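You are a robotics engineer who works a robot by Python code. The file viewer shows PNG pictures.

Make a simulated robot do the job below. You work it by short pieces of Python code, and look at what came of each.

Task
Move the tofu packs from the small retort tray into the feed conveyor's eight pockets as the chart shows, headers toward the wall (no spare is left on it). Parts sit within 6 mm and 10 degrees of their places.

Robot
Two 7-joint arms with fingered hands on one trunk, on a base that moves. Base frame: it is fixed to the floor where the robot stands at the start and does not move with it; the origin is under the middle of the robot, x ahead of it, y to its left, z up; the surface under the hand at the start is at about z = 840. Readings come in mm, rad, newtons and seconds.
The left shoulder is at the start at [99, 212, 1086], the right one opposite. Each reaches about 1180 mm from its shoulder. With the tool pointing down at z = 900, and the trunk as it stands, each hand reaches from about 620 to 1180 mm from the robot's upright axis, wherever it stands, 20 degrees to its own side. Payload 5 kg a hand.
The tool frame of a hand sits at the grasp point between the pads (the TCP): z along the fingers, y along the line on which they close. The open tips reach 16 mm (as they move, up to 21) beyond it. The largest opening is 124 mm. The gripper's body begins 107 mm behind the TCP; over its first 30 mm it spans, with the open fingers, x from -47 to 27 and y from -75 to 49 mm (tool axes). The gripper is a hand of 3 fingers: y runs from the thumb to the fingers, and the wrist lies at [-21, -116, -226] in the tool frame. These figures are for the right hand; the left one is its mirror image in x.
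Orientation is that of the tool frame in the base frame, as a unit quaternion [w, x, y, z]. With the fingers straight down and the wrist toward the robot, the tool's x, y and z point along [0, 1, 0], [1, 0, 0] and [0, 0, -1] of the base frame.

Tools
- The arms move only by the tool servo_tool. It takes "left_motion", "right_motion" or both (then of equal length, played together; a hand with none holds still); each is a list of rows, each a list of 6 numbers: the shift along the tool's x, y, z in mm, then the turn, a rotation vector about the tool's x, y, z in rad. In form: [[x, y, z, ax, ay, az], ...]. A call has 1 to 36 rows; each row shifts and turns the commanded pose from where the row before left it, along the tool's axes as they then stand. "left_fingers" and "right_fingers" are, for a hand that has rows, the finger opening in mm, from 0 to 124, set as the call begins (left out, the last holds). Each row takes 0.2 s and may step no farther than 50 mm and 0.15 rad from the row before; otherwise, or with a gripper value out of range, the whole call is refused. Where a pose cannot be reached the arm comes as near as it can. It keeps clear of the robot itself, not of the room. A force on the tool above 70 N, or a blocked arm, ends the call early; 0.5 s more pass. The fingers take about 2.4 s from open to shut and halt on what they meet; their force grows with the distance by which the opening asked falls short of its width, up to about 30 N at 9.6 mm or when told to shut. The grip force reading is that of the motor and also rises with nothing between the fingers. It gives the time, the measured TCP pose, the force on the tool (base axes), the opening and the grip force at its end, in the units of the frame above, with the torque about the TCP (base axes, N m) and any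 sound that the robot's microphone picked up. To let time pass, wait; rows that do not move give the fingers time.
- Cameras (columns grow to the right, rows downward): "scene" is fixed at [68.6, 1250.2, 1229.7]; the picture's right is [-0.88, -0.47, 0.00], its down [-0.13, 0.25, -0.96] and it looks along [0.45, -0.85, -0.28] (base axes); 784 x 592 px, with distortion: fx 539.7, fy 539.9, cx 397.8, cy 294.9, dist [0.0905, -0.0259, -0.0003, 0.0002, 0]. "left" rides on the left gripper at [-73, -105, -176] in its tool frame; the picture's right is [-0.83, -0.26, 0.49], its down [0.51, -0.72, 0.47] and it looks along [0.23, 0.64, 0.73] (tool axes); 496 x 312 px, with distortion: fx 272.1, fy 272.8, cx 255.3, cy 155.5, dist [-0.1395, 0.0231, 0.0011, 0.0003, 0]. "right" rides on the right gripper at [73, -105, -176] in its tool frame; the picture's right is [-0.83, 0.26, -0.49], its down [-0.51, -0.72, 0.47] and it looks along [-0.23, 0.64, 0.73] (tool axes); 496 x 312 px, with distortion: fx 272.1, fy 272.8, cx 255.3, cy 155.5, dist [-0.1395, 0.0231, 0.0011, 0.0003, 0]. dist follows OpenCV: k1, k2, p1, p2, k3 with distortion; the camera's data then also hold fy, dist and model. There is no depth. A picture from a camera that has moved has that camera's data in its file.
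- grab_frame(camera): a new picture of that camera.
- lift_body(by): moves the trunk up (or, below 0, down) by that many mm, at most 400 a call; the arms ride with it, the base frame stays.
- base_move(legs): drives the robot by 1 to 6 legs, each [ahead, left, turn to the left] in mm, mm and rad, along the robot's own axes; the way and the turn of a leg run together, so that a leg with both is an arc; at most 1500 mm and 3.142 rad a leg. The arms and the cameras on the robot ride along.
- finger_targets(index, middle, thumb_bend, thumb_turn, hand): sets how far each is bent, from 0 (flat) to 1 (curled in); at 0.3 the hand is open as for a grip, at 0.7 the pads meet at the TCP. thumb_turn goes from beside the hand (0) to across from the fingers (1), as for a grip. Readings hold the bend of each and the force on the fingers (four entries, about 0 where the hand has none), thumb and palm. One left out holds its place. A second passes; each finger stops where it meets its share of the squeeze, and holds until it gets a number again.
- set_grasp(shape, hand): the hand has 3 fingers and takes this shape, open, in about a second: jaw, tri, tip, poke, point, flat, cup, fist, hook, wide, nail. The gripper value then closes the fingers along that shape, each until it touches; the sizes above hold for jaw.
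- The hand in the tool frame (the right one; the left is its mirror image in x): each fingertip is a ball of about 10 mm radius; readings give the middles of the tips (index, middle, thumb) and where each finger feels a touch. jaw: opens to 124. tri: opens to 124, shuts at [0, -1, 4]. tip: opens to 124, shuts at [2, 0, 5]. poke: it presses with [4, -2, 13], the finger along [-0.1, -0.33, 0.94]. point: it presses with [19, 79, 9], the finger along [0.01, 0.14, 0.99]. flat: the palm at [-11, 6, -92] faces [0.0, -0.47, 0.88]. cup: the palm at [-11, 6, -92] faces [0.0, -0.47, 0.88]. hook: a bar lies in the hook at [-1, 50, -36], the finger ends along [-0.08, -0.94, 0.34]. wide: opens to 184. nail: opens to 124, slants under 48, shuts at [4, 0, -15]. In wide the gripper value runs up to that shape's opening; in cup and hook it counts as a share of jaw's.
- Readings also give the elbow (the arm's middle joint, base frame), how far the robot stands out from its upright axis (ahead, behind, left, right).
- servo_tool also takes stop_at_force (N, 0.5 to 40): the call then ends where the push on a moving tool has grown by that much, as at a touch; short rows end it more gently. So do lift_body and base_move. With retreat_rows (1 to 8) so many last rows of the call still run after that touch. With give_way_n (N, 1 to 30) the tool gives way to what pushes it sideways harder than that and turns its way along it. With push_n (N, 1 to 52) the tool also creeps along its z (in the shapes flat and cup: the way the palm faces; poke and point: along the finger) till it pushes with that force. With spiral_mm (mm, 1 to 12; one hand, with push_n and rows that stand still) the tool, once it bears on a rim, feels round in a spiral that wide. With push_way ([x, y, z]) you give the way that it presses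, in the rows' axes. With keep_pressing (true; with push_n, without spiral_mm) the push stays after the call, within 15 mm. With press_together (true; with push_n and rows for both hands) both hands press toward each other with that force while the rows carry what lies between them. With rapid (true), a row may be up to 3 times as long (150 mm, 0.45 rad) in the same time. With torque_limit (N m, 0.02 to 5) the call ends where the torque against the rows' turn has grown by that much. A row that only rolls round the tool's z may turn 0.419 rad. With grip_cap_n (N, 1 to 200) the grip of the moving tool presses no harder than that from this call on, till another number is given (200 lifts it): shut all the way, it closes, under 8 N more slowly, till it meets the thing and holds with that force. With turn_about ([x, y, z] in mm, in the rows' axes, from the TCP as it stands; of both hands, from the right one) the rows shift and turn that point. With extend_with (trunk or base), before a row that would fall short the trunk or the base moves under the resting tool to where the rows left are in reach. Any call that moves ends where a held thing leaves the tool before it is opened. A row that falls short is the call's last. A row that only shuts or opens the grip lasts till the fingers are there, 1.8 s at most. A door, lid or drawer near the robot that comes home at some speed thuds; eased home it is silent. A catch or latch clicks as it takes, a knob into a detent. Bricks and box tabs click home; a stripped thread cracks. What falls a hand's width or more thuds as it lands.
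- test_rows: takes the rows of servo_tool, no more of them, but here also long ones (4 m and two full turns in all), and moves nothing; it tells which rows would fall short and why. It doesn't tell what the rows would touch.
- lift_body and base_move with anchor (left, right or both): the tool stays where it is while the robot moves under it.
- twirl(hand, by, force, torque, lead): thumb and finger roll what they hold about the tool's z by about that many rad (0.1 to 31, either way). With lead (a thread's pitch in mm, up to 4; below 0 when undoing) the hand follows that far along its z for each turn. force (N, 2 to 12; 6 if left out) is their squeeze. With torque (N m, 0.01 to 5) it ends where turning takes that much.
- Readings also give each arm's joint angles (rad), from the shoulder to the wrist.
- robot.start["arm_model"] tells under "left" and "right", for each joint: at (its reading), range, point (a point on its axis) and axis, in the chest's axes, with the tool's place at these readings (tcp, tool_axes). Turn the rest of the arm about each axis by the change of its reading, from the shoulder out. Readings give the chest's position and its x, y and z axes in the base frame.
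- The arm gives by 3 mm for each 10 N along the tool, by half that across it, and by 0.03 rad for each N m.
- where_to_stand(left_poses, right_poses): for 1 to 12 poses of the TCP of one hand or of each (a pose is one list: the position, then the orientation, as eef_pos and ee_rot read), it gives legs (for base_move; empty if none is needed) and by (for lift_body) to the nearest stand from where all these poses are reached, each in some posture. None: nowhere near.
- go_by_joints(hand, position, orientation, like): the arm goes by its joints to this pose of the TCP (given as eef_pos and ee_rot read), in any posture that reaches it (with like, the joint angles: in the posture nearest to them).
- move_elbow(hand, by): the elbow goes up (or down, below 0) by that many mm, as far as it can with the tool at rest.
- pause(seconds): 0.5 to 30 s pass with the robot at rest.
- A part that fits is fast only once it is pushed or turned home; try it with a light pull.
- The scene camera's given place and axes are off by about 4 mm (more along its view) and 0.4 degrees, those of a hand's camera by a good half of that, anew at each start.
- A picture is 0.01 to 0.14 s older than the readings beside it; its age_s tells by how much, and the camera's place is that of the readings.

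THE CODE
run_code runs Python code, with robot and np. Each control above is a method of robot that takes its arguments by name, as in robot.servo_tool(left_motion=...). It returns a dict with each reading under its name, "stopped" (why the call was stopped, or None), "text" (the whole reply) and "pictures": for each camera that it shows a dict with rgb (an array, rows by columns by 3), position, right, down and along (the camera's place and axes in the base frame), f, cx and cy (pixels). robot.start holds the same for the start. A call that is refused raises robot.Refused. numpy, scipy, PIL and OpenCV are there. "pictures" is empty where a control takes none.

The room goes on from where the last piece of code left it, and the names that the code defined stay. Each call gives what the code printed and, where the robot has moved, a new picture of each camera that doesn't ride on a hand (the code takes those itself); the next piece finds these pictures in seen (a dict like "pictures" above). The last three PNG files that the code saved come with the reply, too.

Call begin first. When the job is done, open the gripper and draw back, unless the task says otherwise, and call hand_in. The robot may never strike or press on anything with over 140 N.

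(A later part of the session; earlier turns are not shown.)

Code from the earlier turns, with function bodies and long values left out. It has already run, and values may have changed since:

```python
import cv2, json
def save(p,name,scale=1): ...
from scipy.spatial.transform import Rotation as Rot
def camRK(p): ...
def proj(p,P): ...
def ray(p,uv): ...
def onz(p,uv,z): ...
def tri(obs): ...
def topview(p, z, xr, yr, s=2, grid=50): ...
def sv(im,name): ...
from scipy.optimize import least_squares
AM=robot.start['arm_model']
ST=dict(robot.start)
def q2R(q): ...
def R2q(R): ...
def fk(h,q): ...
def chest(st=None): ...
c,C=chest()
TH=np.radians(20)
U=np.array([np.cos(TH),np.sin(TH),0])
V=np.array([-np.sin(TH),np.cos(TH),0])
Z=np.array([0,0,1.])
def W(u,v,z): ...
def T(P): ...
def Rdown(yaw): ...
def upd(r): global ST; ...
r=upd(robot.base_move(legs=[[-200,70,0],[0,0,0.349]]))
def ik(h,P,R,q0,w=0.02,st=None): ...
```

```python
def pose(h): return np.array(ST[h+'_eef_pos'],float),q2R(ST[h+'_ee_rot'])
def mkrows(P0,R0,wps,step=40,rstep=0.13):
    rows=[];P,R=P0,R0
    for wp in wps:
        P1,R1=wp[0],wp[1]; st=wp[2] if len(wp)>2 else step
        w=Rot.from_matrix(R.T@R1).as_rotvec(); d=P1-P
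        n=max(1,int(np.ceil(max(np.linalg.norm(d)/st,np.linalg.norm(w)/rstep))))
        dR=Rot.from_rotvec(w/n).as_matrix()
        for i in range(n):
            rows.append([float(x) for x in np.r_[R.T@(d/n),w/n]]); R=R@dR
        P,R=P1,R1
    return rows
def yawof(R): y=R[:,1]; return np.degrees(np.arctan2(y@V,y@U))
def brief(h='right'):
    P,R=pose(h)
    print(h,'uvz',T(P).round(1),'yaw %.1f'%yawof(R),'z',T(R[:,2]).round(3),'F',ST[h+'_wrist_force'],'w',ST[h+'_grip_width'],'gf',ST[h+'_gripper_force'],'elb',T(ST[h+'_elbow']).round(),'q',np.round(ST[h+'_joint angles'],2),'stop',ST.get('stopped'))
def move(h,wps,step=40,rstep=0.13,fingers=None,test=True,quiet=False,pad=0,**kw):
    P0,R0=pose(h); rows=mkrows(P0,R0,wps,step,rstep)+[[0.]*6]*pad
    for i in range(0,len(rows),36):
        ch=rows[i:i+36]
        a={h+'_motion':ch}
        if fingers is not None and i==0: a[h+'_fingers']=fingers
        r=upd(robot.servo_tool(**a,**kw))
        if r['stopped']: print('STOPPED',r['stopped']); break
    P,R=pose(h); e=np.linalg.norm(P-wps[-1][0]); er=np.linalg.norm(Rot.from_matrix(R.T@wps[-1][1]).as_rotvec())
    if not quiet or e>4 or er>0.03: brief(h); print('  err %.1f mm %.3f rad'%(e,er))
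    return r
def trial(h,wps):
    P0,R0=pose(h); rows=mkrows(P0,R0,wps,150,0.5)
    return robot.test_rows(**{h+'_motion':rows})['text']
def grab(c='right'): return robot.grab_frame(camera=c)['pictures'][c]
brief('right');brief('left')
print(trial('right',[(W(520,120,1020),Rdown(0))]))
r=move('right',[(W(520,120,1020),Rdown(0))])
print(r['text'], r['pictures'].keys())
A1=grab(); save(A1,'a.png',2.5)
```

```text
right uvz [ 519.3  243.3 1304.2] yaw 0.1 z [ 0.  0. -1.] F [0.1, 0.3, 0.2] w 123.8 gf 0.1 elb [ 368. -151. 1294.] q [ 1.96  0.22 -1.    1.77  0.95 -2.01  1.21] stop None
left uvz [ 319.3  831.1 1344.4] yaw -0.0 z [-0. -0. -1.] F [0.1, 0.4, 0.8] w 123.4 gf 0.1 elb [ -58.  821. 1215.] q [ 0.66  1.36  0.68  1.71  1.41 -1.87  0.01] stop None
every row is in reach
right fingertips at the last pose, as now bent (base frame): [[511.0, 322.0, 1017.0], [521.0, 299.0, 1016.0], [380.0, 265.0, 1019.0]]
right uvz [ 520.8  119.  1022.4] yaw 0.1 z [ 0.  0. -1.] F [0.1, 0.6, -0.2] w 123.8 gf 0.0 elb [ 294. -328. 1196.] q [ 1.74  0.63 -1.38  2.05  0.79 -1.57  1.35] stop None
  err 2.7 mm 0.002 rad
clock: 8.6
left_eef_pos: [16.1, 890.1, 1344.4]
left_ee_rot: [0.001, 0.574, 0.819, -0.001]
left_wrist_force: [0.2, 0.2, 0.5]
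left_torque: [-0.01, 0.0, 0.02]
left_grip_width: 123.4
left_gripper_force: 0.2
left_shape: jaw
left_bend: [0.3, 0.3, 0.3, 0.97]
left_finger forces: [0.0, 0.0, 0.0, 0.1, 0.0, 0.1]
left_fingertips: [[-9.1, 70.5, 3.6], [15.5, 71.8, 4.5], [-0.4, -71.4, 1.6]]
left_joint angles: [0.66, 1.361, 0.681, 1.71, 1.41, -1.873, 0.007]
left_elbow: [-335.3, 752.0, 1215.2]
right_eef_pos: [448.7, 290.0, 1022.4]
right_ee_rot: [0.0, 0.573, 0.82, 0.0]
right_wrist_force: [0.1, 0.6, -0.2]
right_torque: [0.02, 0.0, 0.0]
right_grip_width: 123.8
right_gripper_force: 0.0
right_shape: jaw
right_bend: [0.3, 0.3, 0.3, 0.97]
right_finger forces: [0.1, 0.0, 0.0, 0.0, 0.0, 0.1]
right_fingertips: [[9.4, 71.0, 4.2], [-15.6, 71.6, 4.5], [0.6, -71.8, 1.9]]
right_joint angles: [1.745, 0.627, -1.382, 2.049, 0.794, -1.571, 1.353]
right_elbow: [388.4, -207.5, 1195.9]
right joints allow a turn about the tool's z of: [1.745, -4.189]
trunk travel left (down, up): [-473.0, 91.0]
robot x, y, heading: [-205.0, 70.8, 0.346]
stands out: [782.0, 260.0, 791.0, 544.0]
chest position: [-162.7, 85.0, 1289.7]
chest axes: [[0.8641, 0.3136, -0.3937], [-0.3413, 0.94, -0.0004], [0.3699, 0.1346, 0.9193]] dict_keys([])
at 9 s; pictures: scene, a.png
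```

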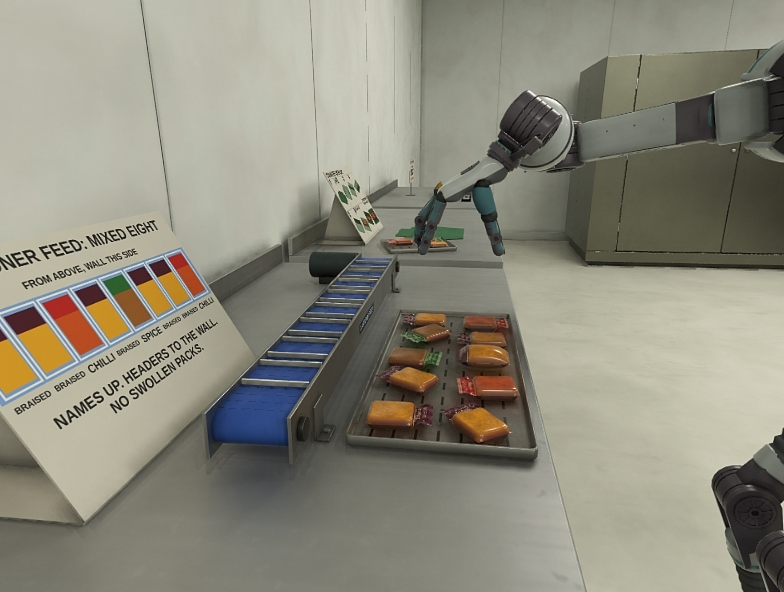

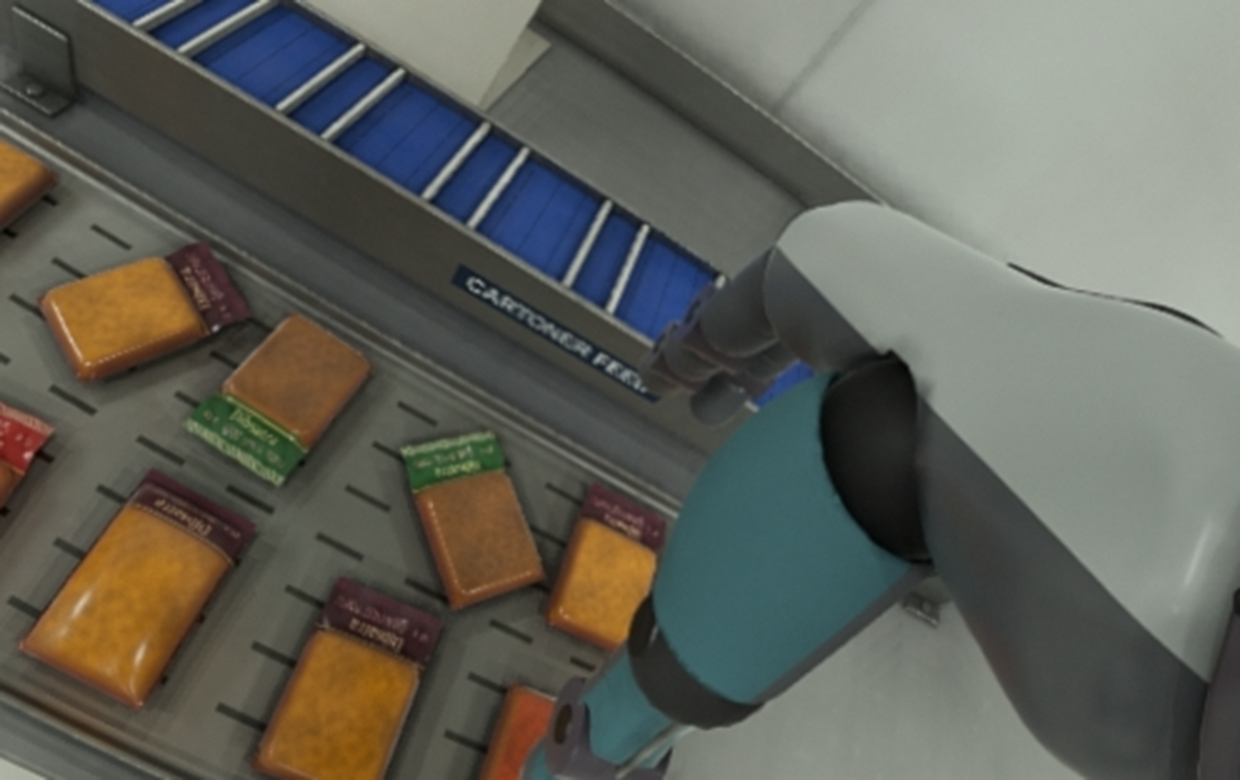

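```python
def topT(p,z,ur,vr,s=2,grid=50):
    us=ur[1]-np.arange(int((ur[1]-ur[0])*s))/s; vs=vr[1]-np.arange(int((vr[1]-vr[0])*s))/s
    X,Y=np.meshgrid(us,vs,indexing='ij')
    P=X[...,None]*U+Y[...,None]*V+z*Z
    uv=proj(p,P).astype('float32')
    im=cv2.remap(np.ascontiguousarray(p['rgb']),uv[...,0],uv[...,1],cv2.INTER_CUBIC)
    if grid:
        for x in range(int(np.ceil(ur[0]/grid)*grid),int(ur[1])+1,grid):
            r=int(round((ur[1]-x)*s)); cv2.putText(im,str(x),(2,r+4),0,0.45,(255,255,0),1)
            for y in range(int(np.ceil(vr[0]/grid)*grid),int(vr[1])+1,grid):
                cv2.drawMarker(im,(int(round((vr[1]-y)*s)),r),(0,255,255),cv2.MARKER_CROSS,7,1)
        for y in range(int(np.ceil(vr[0]/grid)*grid),int(vr[1])+1,grid):
            c=int(round((vr[1]-y)*s)); cv2.putText(im,str(y),(c-14,14),0,0.45,(255,255,0),1)
    return im
move('right',[(W(480,-30,1000),Rdown(0))]); A2=grab(); save(A2,'a.png',2.5)
move('right',[(W(490,290,1000),Rdown(0))]); A3=grab(); save(A3,'b.png',2.5)
sv(np.vstack([topT(A1,862,(380,680),(-30,560),2),topT(A3,862,(380,680),(-30,560),2)]),'c.png')
```

```text
right uvz [476.9 -29.4 999.1] yaw 0.1 z [ 0.  0. -1.] F [0.2, 0.1, -0.1] w 123.9 gf 0.0 elb [ 179. -454. 1203.] q [ 1.68  0.98 -1.37  2.23  0.8  -1.42  1.25] stop None
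  err 3.3 mm 0.002 rad
right uvz [491.1 289.9 998.7] yaw 0.1 z [ 0.  0. -1.] F [-0.1, -0.3, -0.3] w 123.9 gf 0.0 elb [ 350. -171. 1173.] q [ 1.73  0.27 -1.44  1.9   0.71 -1.7   1.51] stop None
  err 1.7 mm 0.002 rad
at 13 s; pictures: scene, a.png, b.png, c.png
```

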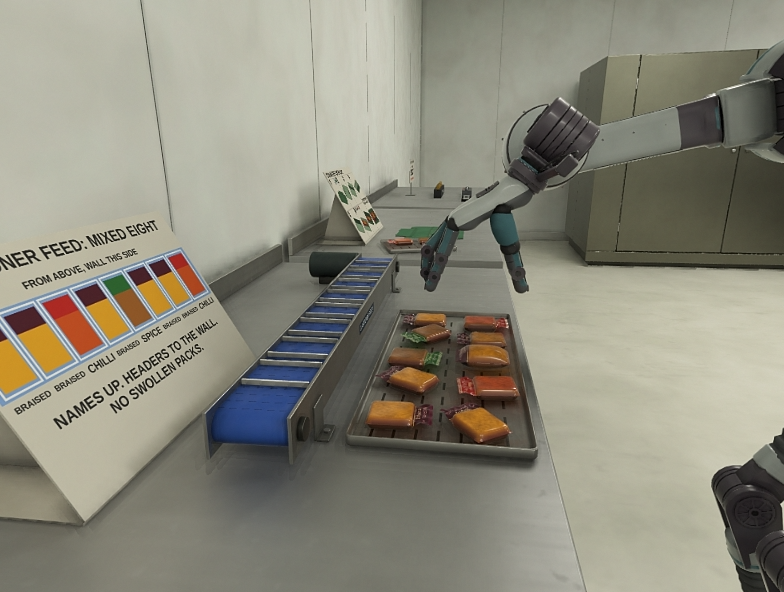

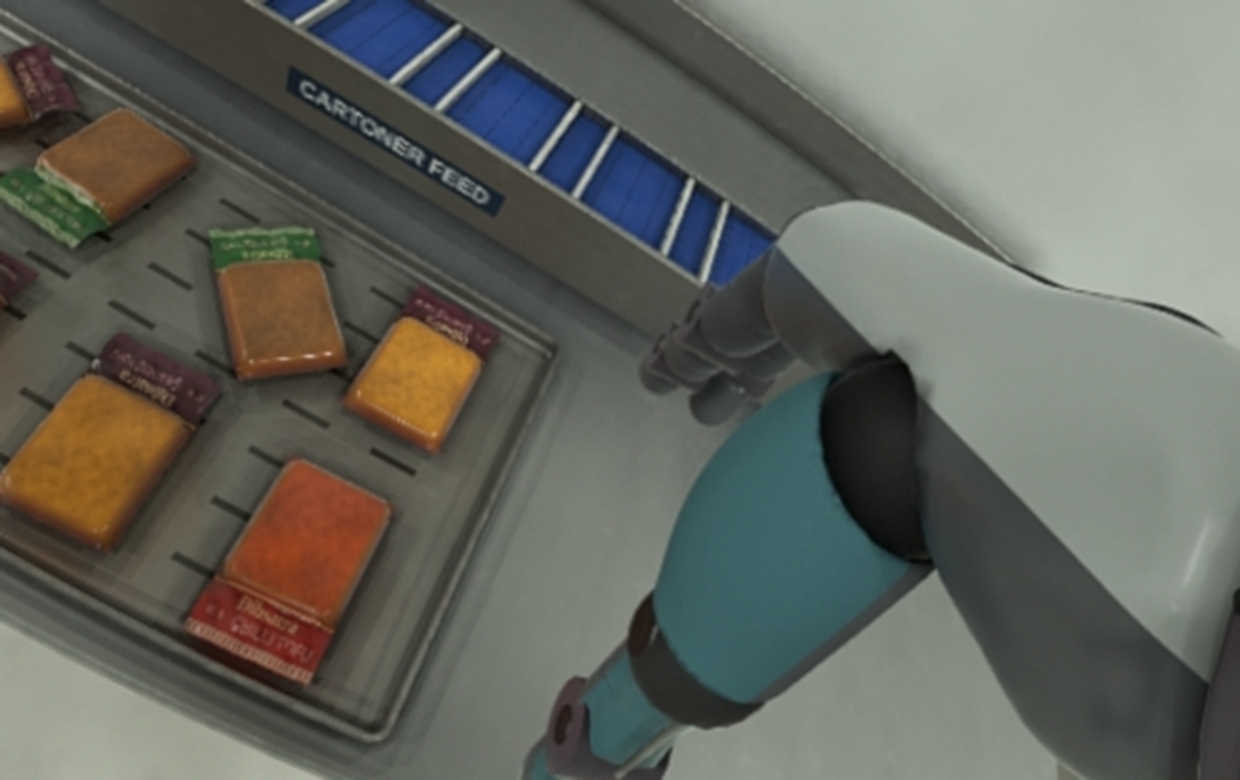

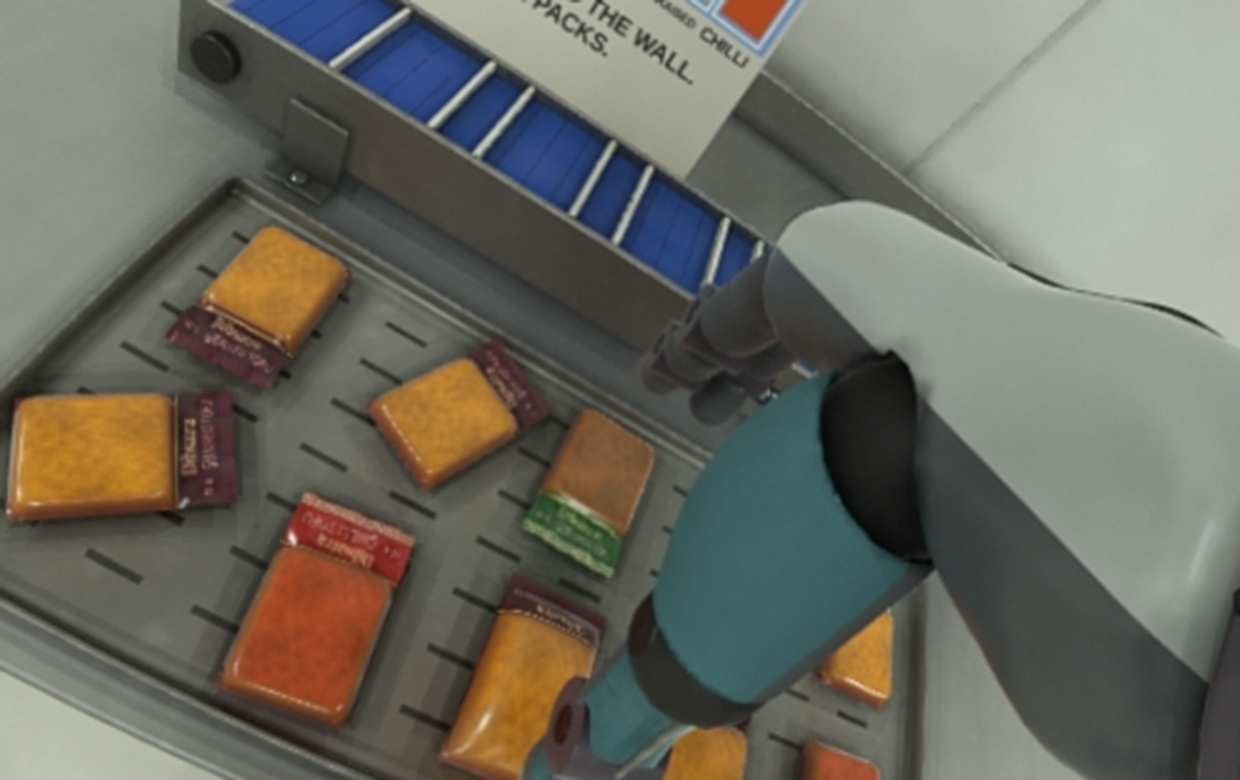

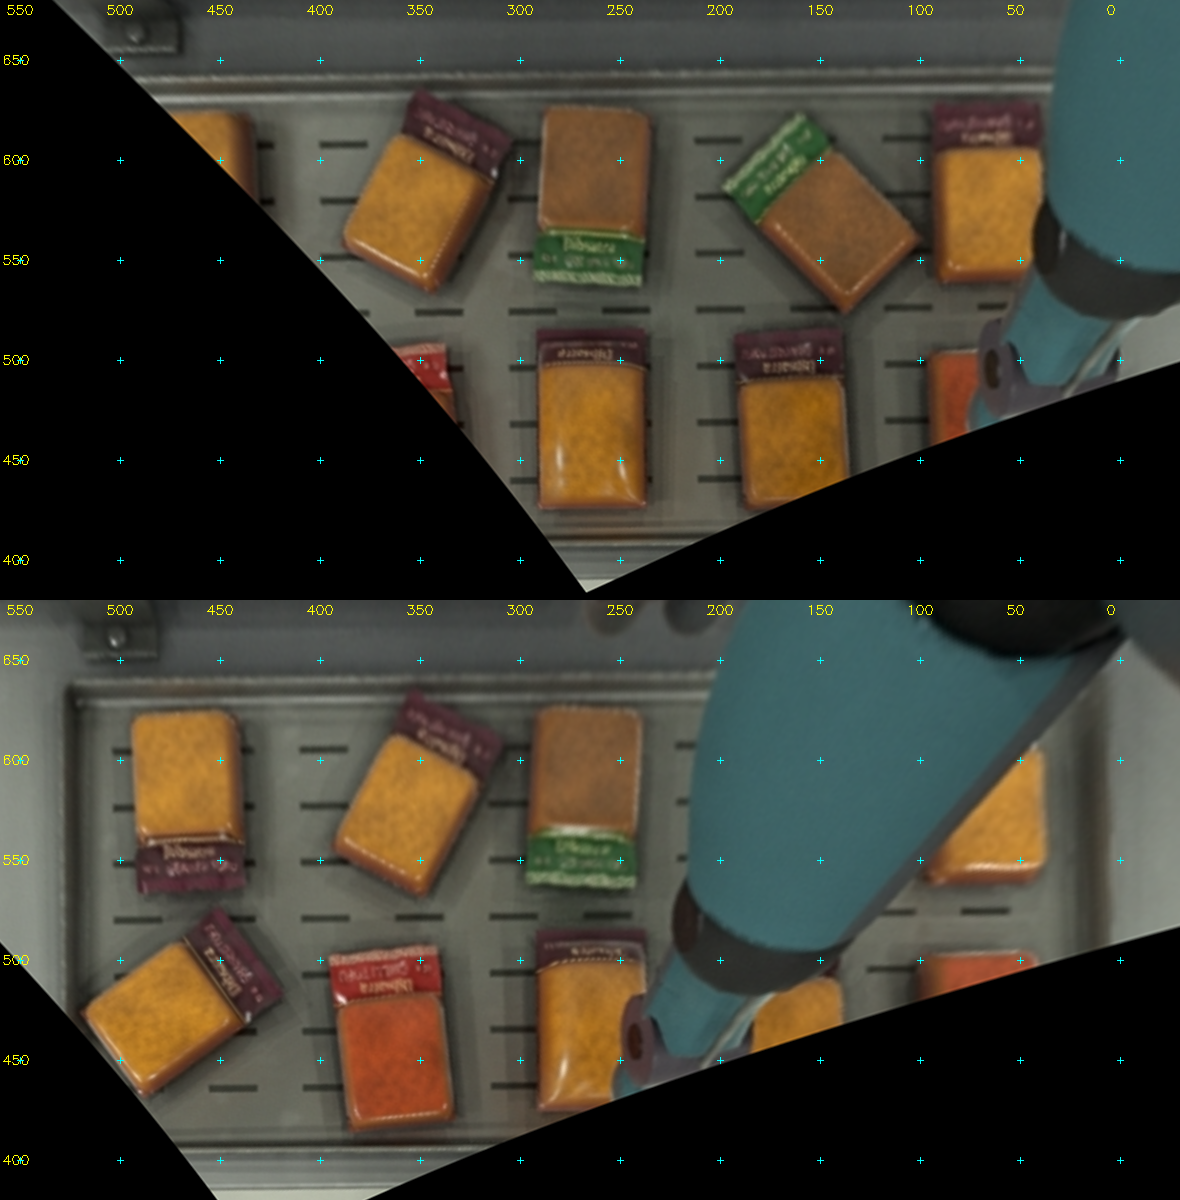

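```python
CV=[]
for u,v in [(700,330),(720,130),(720,-70),(720,-270)]:
    move('right',[(W(u,v,1030),Rdown(0))],pad=1); CV.append(grab())
save(CV[0],'a.png',2.5); save(CV[3],'b.png',2.5)
sv(np.vstack([topT(p,910,(680,850),(-280,600),1.6) for p in CV]),'c.png')
```

```text
right uvz [ 703.3  328.1 1030.6] yaw -0.4 z [-0. -0. -1.] F [-0.4, 0.4, 0.5] w 123.9 gf 0.0 elb [ 369.  -76. 1216.] q [ 1.83  0.07 -1.39  1.23  0.78 -1.41  1.16] stop None
  err 3.9 mm 0.007 rad
right uvz [ 718.1  129.6 1030.3] yaw 0.1 z [ 0.  0. -1.] F [0.6, -0.4, -0.7] w 123.9 gf 0.1 elb [ 338. -242. 1208.] q [ 1.79  0.43 -1.34  1.47  0.83 -1.35  1.03] stop None
  err 1.9 mm 0.004 rad
right uvz [ 722.4  -67.9 1030. ] yaw 0.1 z [-0.  0. -1.] F [0.6, 0.0, -0.2] w 123.9 gf 0.0 elb [ 269. -373. 1210.] q [ 1.76  0.73 -1.3   1.53  0.94 -1.23  0.82] stop None
  err 3.2 mm 0.003 rad
right uvz [ 716.5 -273.3 1031.9] yaw -0.2 z [-0.  0. -1.] F [-1.0, -0.6, -0.1] w 123.9 gf 0.1 elb [ 188. -452. 1219.] q [ 1.73  0.96 -1.24  1.44  1.12 -1.1   0.5 ] stop None
  err 5.2 mm 0.005 rad
at 20 s; pictures: scene, a.png, b.png, c.png
```

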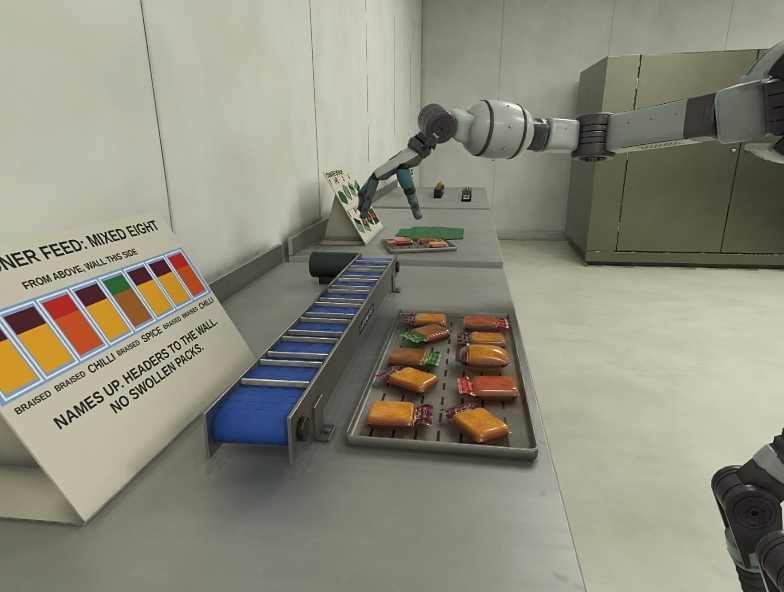

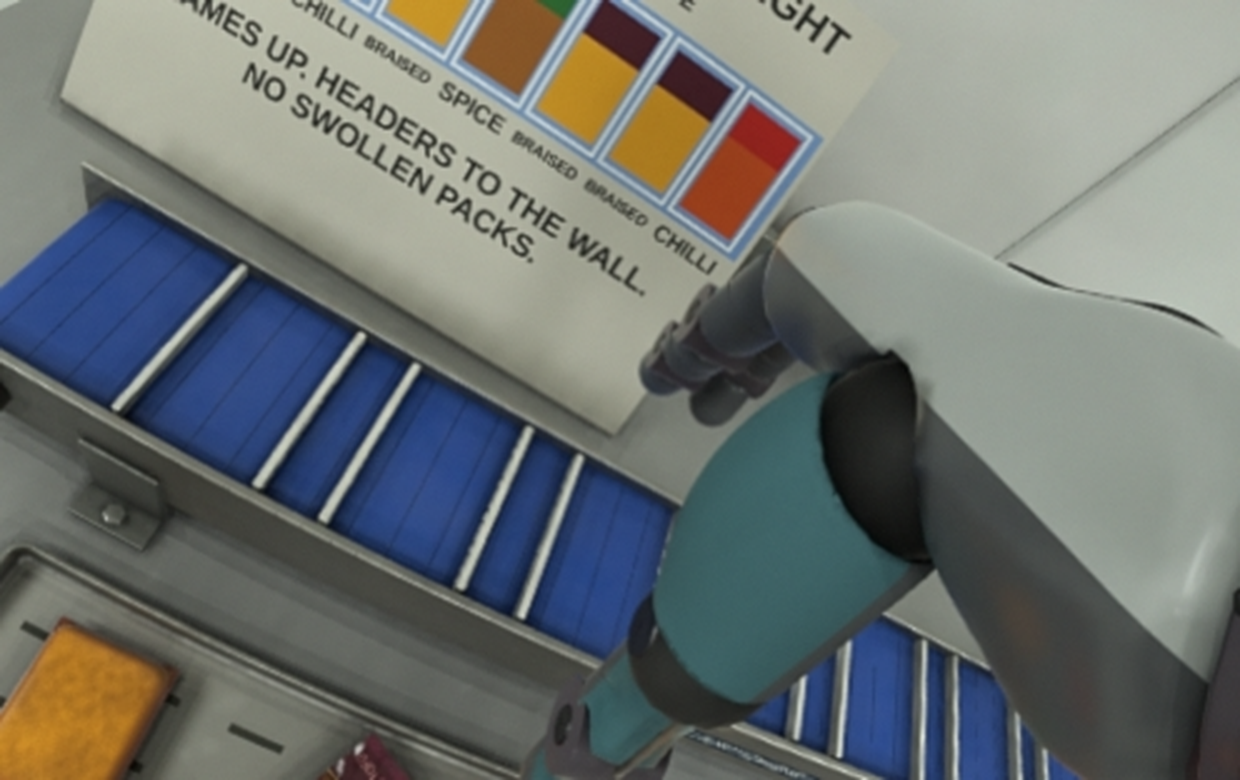

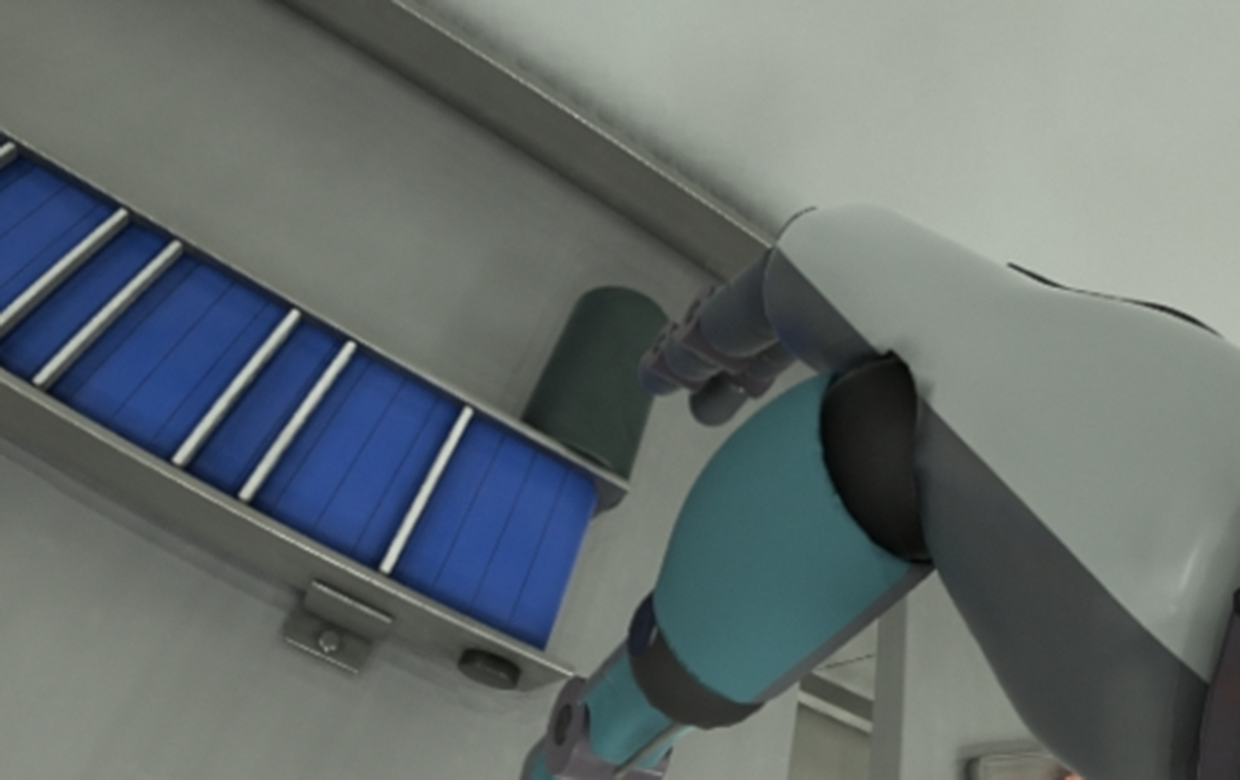

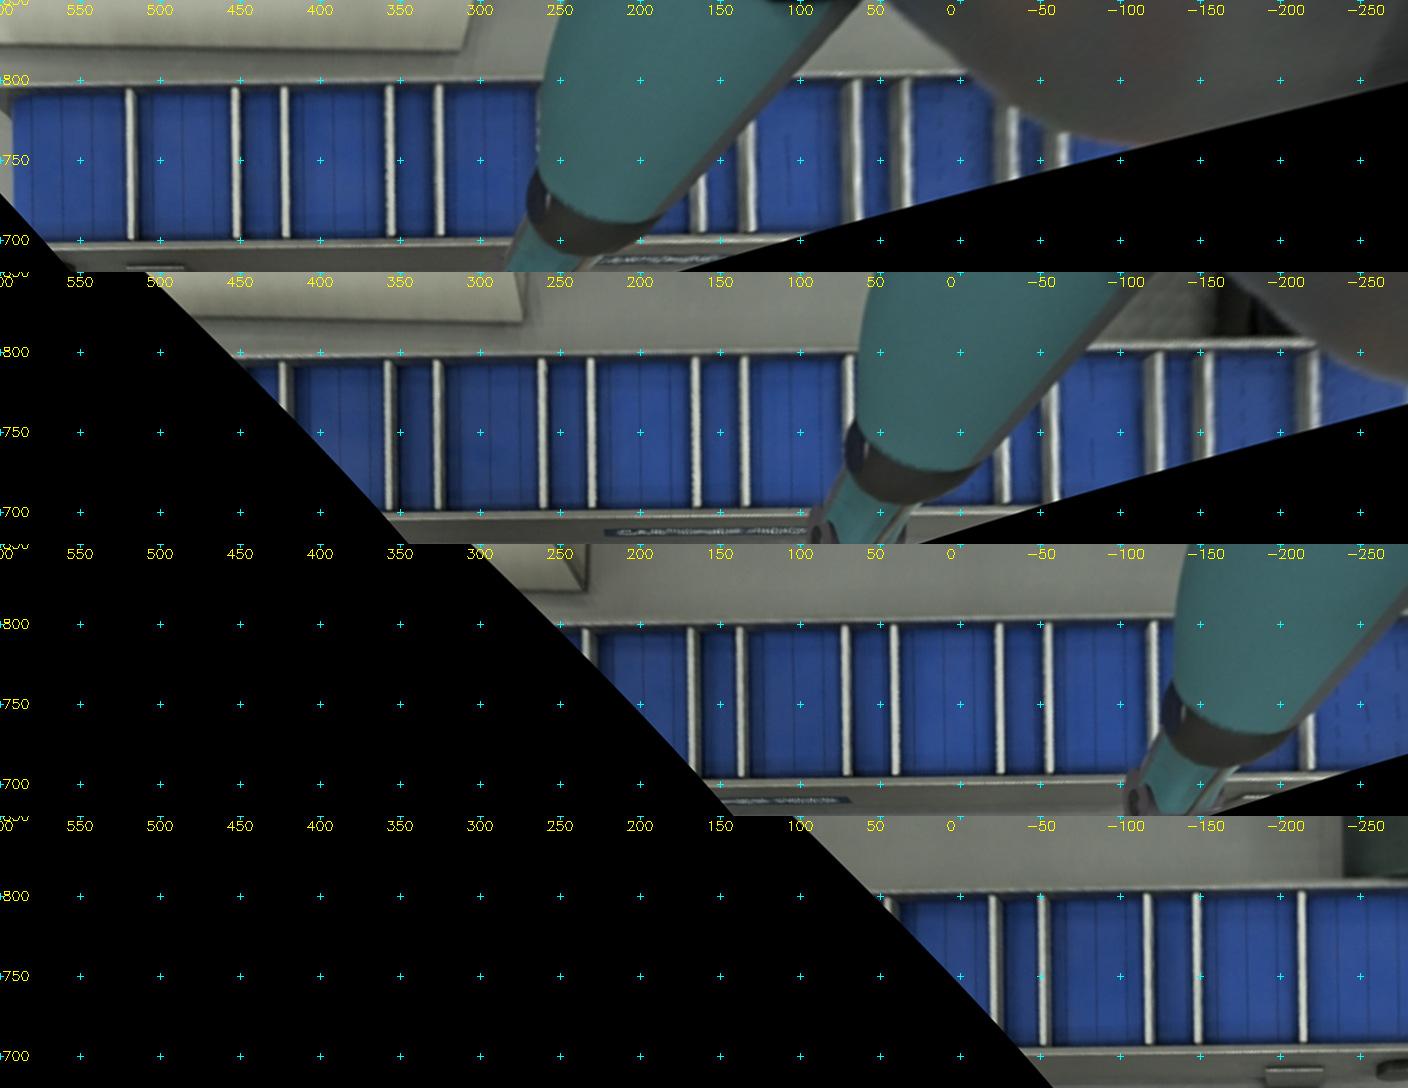

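```python
VIEWS=[]
def view(tag=None):
    r=robot.grab_frame(camera='right'); p=dict(r['pictures']['right']); p['P'],p['R']=pose('right'); p['tag']=tag; VIEWS.append(p); return p
move('right',[(W(720,-120,1020),Rdown(0))],pad=1,quiet=True)
for w in [90,75,66,60,52,45]:
    r=upd(robot.servo_tool(right_motion=[[0]*6]*2,right_fingers=w)); print(w,r['right_grip_width'],r['right_fingertips'],r['right_bend'])
r=upd(robot.servo_tool(right_motion=[[0]*6]*2,right_fingers=66))
view('c0')
print(trial('right',[(W(730,-60,1000),Rdown(-45)),(W(730,-100,1000),Rdown(-90))]))
print(trial('right',[(W(730,-60,1000),Rdown(45)),(W(730,-60,1000),Rdown(90))]))
print({k:v for k,v in VIEWS[-1].items() if k!='rgb'})
p=VIEWS[-1]; R,K,d,c=camRK(p); print(p['R'].T@(c-p['P']), np.round(R@p['R'],4).tolist())
```

```text
90 92.3 [[7.8, 53.9, 4.8], [-15.2, 55.4, 4.2], [-0.1, -56.1, 4.7]] [0.41, 0.41, 0.4, 0.99]
75 76.3 [[8.4, 45.9, 5.0], [-16.4, 47.0, 4.8], [0.0, -48.6, 3.6]] [0.46, 0.46, 0.45, 0.99]
66 65.9 [[8.1, 41.8, 4.7], [-16.2, 41.8, 4.2], [-0.6, -44.0, 4.8]] [0.49, 0.49, 0.48, 1.0]
60 59.6 [[7.3, 39.0, 4.9], [-15.8, 40.2, 4.9], [-0.7, -39.9, 2.9]] [0.51, 0.5, 0.5, 1.0]
52 52.1 [[7.7, 35.2, 5.8], [-16.1, 35.7, 4.5], [0.1, -37.0, 3.1]] [0.53, 0.54, 0.53, 1.0]
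45 43.1 [[8.2, 31.4, 4.7], [-14.5, 32.7, 5.4], [0.5, -33.7, 4.6]] [0.55, 0.55, 0.56, 1.0]
every row is in reach
right fingertips at the last pose, as now bent (base frame): [[743.0, 118.0, 994.0], [721.0, 109.0, 994.0], [706.0, 196.0, 995.0]]
every row is in reach
right fingertips at the last pose, as now bent (base frame): [[685.0, 228.0, 994.0], [708.0, 237.0, 994.0], [722.0, 150.0, 995.0]]
{'position': array([ 593.2,  170.4, 1194.4]), 'right': array([ 0.53, -0.69,  0.49]), 'down': array([-0.51, -0.72, -0.47]), 'along': array([ 0.68, -0.  , -0.73]), 'f': 272.1, 'cx': 255.3, 'cy': 155.5, 'fy': 272.8, 'dist': array([-0.14,  0.02,  0.  ,  0.  ,  0.  ]), 'model': 'radial', 'age_s': 0.027, 'P': array([ 716.8,  136.7, 1018.7]), 'R': array([[-0.34,  0.94,  0.  ],
       [ 0.94,  0.34, -0.01],
       [-0.01, -0.  , -1.  ]]), 'tag': 'c0'}
[  72.29 -105.26 -176.  ] [[-0.8316, 0.2645, -0.4884], [-0.5068, -0.7211, 0.4725], [-0.2272, 0.6404, 0.7337]]
at 30 s; pictures: scene
```

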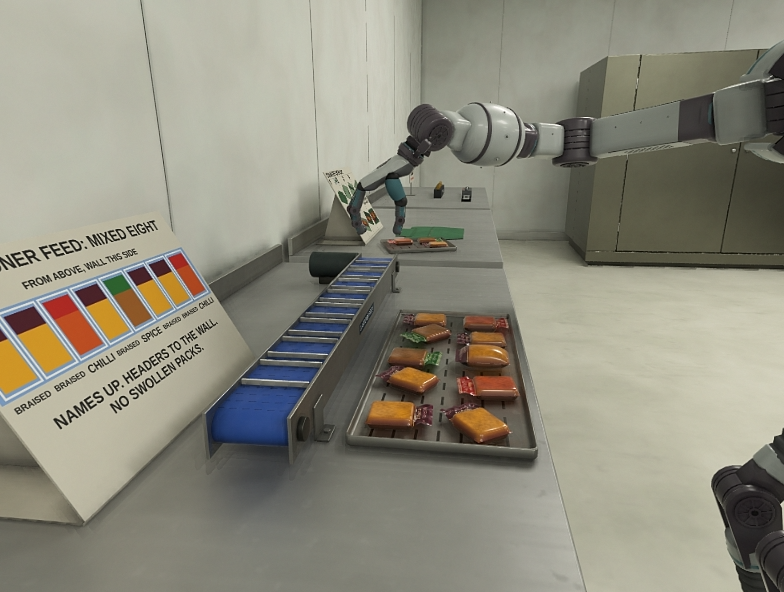

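```python
for u,v,z,yaw in [(740,-100,990,-45),(700,-110,980,-90),(745,-150,960,-90),(740,-80,990,-30),(760,-80,990,45),(760,-90,990,90),(780,-20,960,90)]:
    move('right',[(W(u,v,z),Rdown(yaw))],pad=2); view('c%d'%yaw)
def sheet(ps,name,cols=2,s=1.4):
    ims=[cv2.resize(p['rgb'],None,fx=s,fy=s,interpolation=cv2.INTER_CUBIC) for p in ps]
    while len(ims)%cols: ims.append(np.zeros_like(ims[0]))
    sv(np.vstack([np.hstack(ims[i:i+cols]) for i in range(0,len(ims),cols)]),name)
sheet(VIEWS,'a.png')
sv(np.vstack([topT(p,907,(680,830),(-300,250),2) for p in [VIEWS[i] for i in (0,2,5,6)]]),'b.png')
```

```text
right uvz [ 741.3 -100.6  987.3] yaw -44.7 z [ 0. -0. -1.] F [-0.4, 0.6, -0.3] w 62.9 gf 0.0 elb [ 300. -313. 1188.] q [ 1.72  0.59 -1.31  1.39  0.7  -1.62  1.51] stop None
  err 3.1 mm 0.006 rad
right uvz [ 699.9 -109.5  980.9] yaw -90.2 z [ 0.    0.01 -1.  ] F [-0.3, -1.4, -0.7] w 62.9 gf 0.0 elb [ 327. -266. 1199.] q [ 1.77  0.48 -1.37  1.24  0.84 -2.01  2.18] stop None
  err 1.1 mm 0.007 rad
right uvz [ 745.6 -151.1  961.3] yaw -89.7 z [ 0.  0. -1.] F [-0.9, -0.4, 0.9] w 62.9 gf 0.1 elb [ 334. -249. 1213.] q [ 1.81  0.44 -1.47  1.03  0.87 -1.86  2.08] stop None
  err 1.8 mm 0.005 rad
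right uvz [739.7 -80.9 990.2] yaw -30.1 z [-0. -0. -1.] F [0.4, 0.9, 0.0] w 62.9 gf 0.0 elb [ 297. -331. 1239.] q [ 1.86  0.64 -1.53  1.45  0.85 -1.4   1.4 ] stop None
  err 0.9 mm 0.005 rad
right uvz [758.9 -78.9 990.9] yaw 45.2 z [ 0.    0.01 -1.  ] F [0.0, -0.1, 0.5] w 62.9 gf 0.1 elb [ 286. -350. 1219.] q [ 1.79  0.68 -1.38  1.17  1.64 -0.96 -0.38] stop None
  err 1.8 mm 0.009 rad
right uvz [760.5 -91.4 990.2] yaw 89.9 z [-0.01 -0.01 -1.  ] F [-0.3, -0.4, -0.8] w 62.9 gf 0.0 elb [ 341. -240. 1222.] q [ 1.81  0.42 -1.26  0.61  1.92 -1.49 -1.43] stop None
  err 1.5 mm 0.009 rad
right uvz [779.6 -18.  958.6] yaw 89.8 z [ 0.   -0.01 -1.  ] F [0.3, 0.0, 0.8] w 63.2 gf 0.0 elb [ 363. -170. 1208.] q [ 1.8   0.27 -1.24  0.46  1.87 -1.45 -1.46] stop None
  err 2.4 mm 0.009 rad
at 44 s; pictures: scene, a.png, b.png
```

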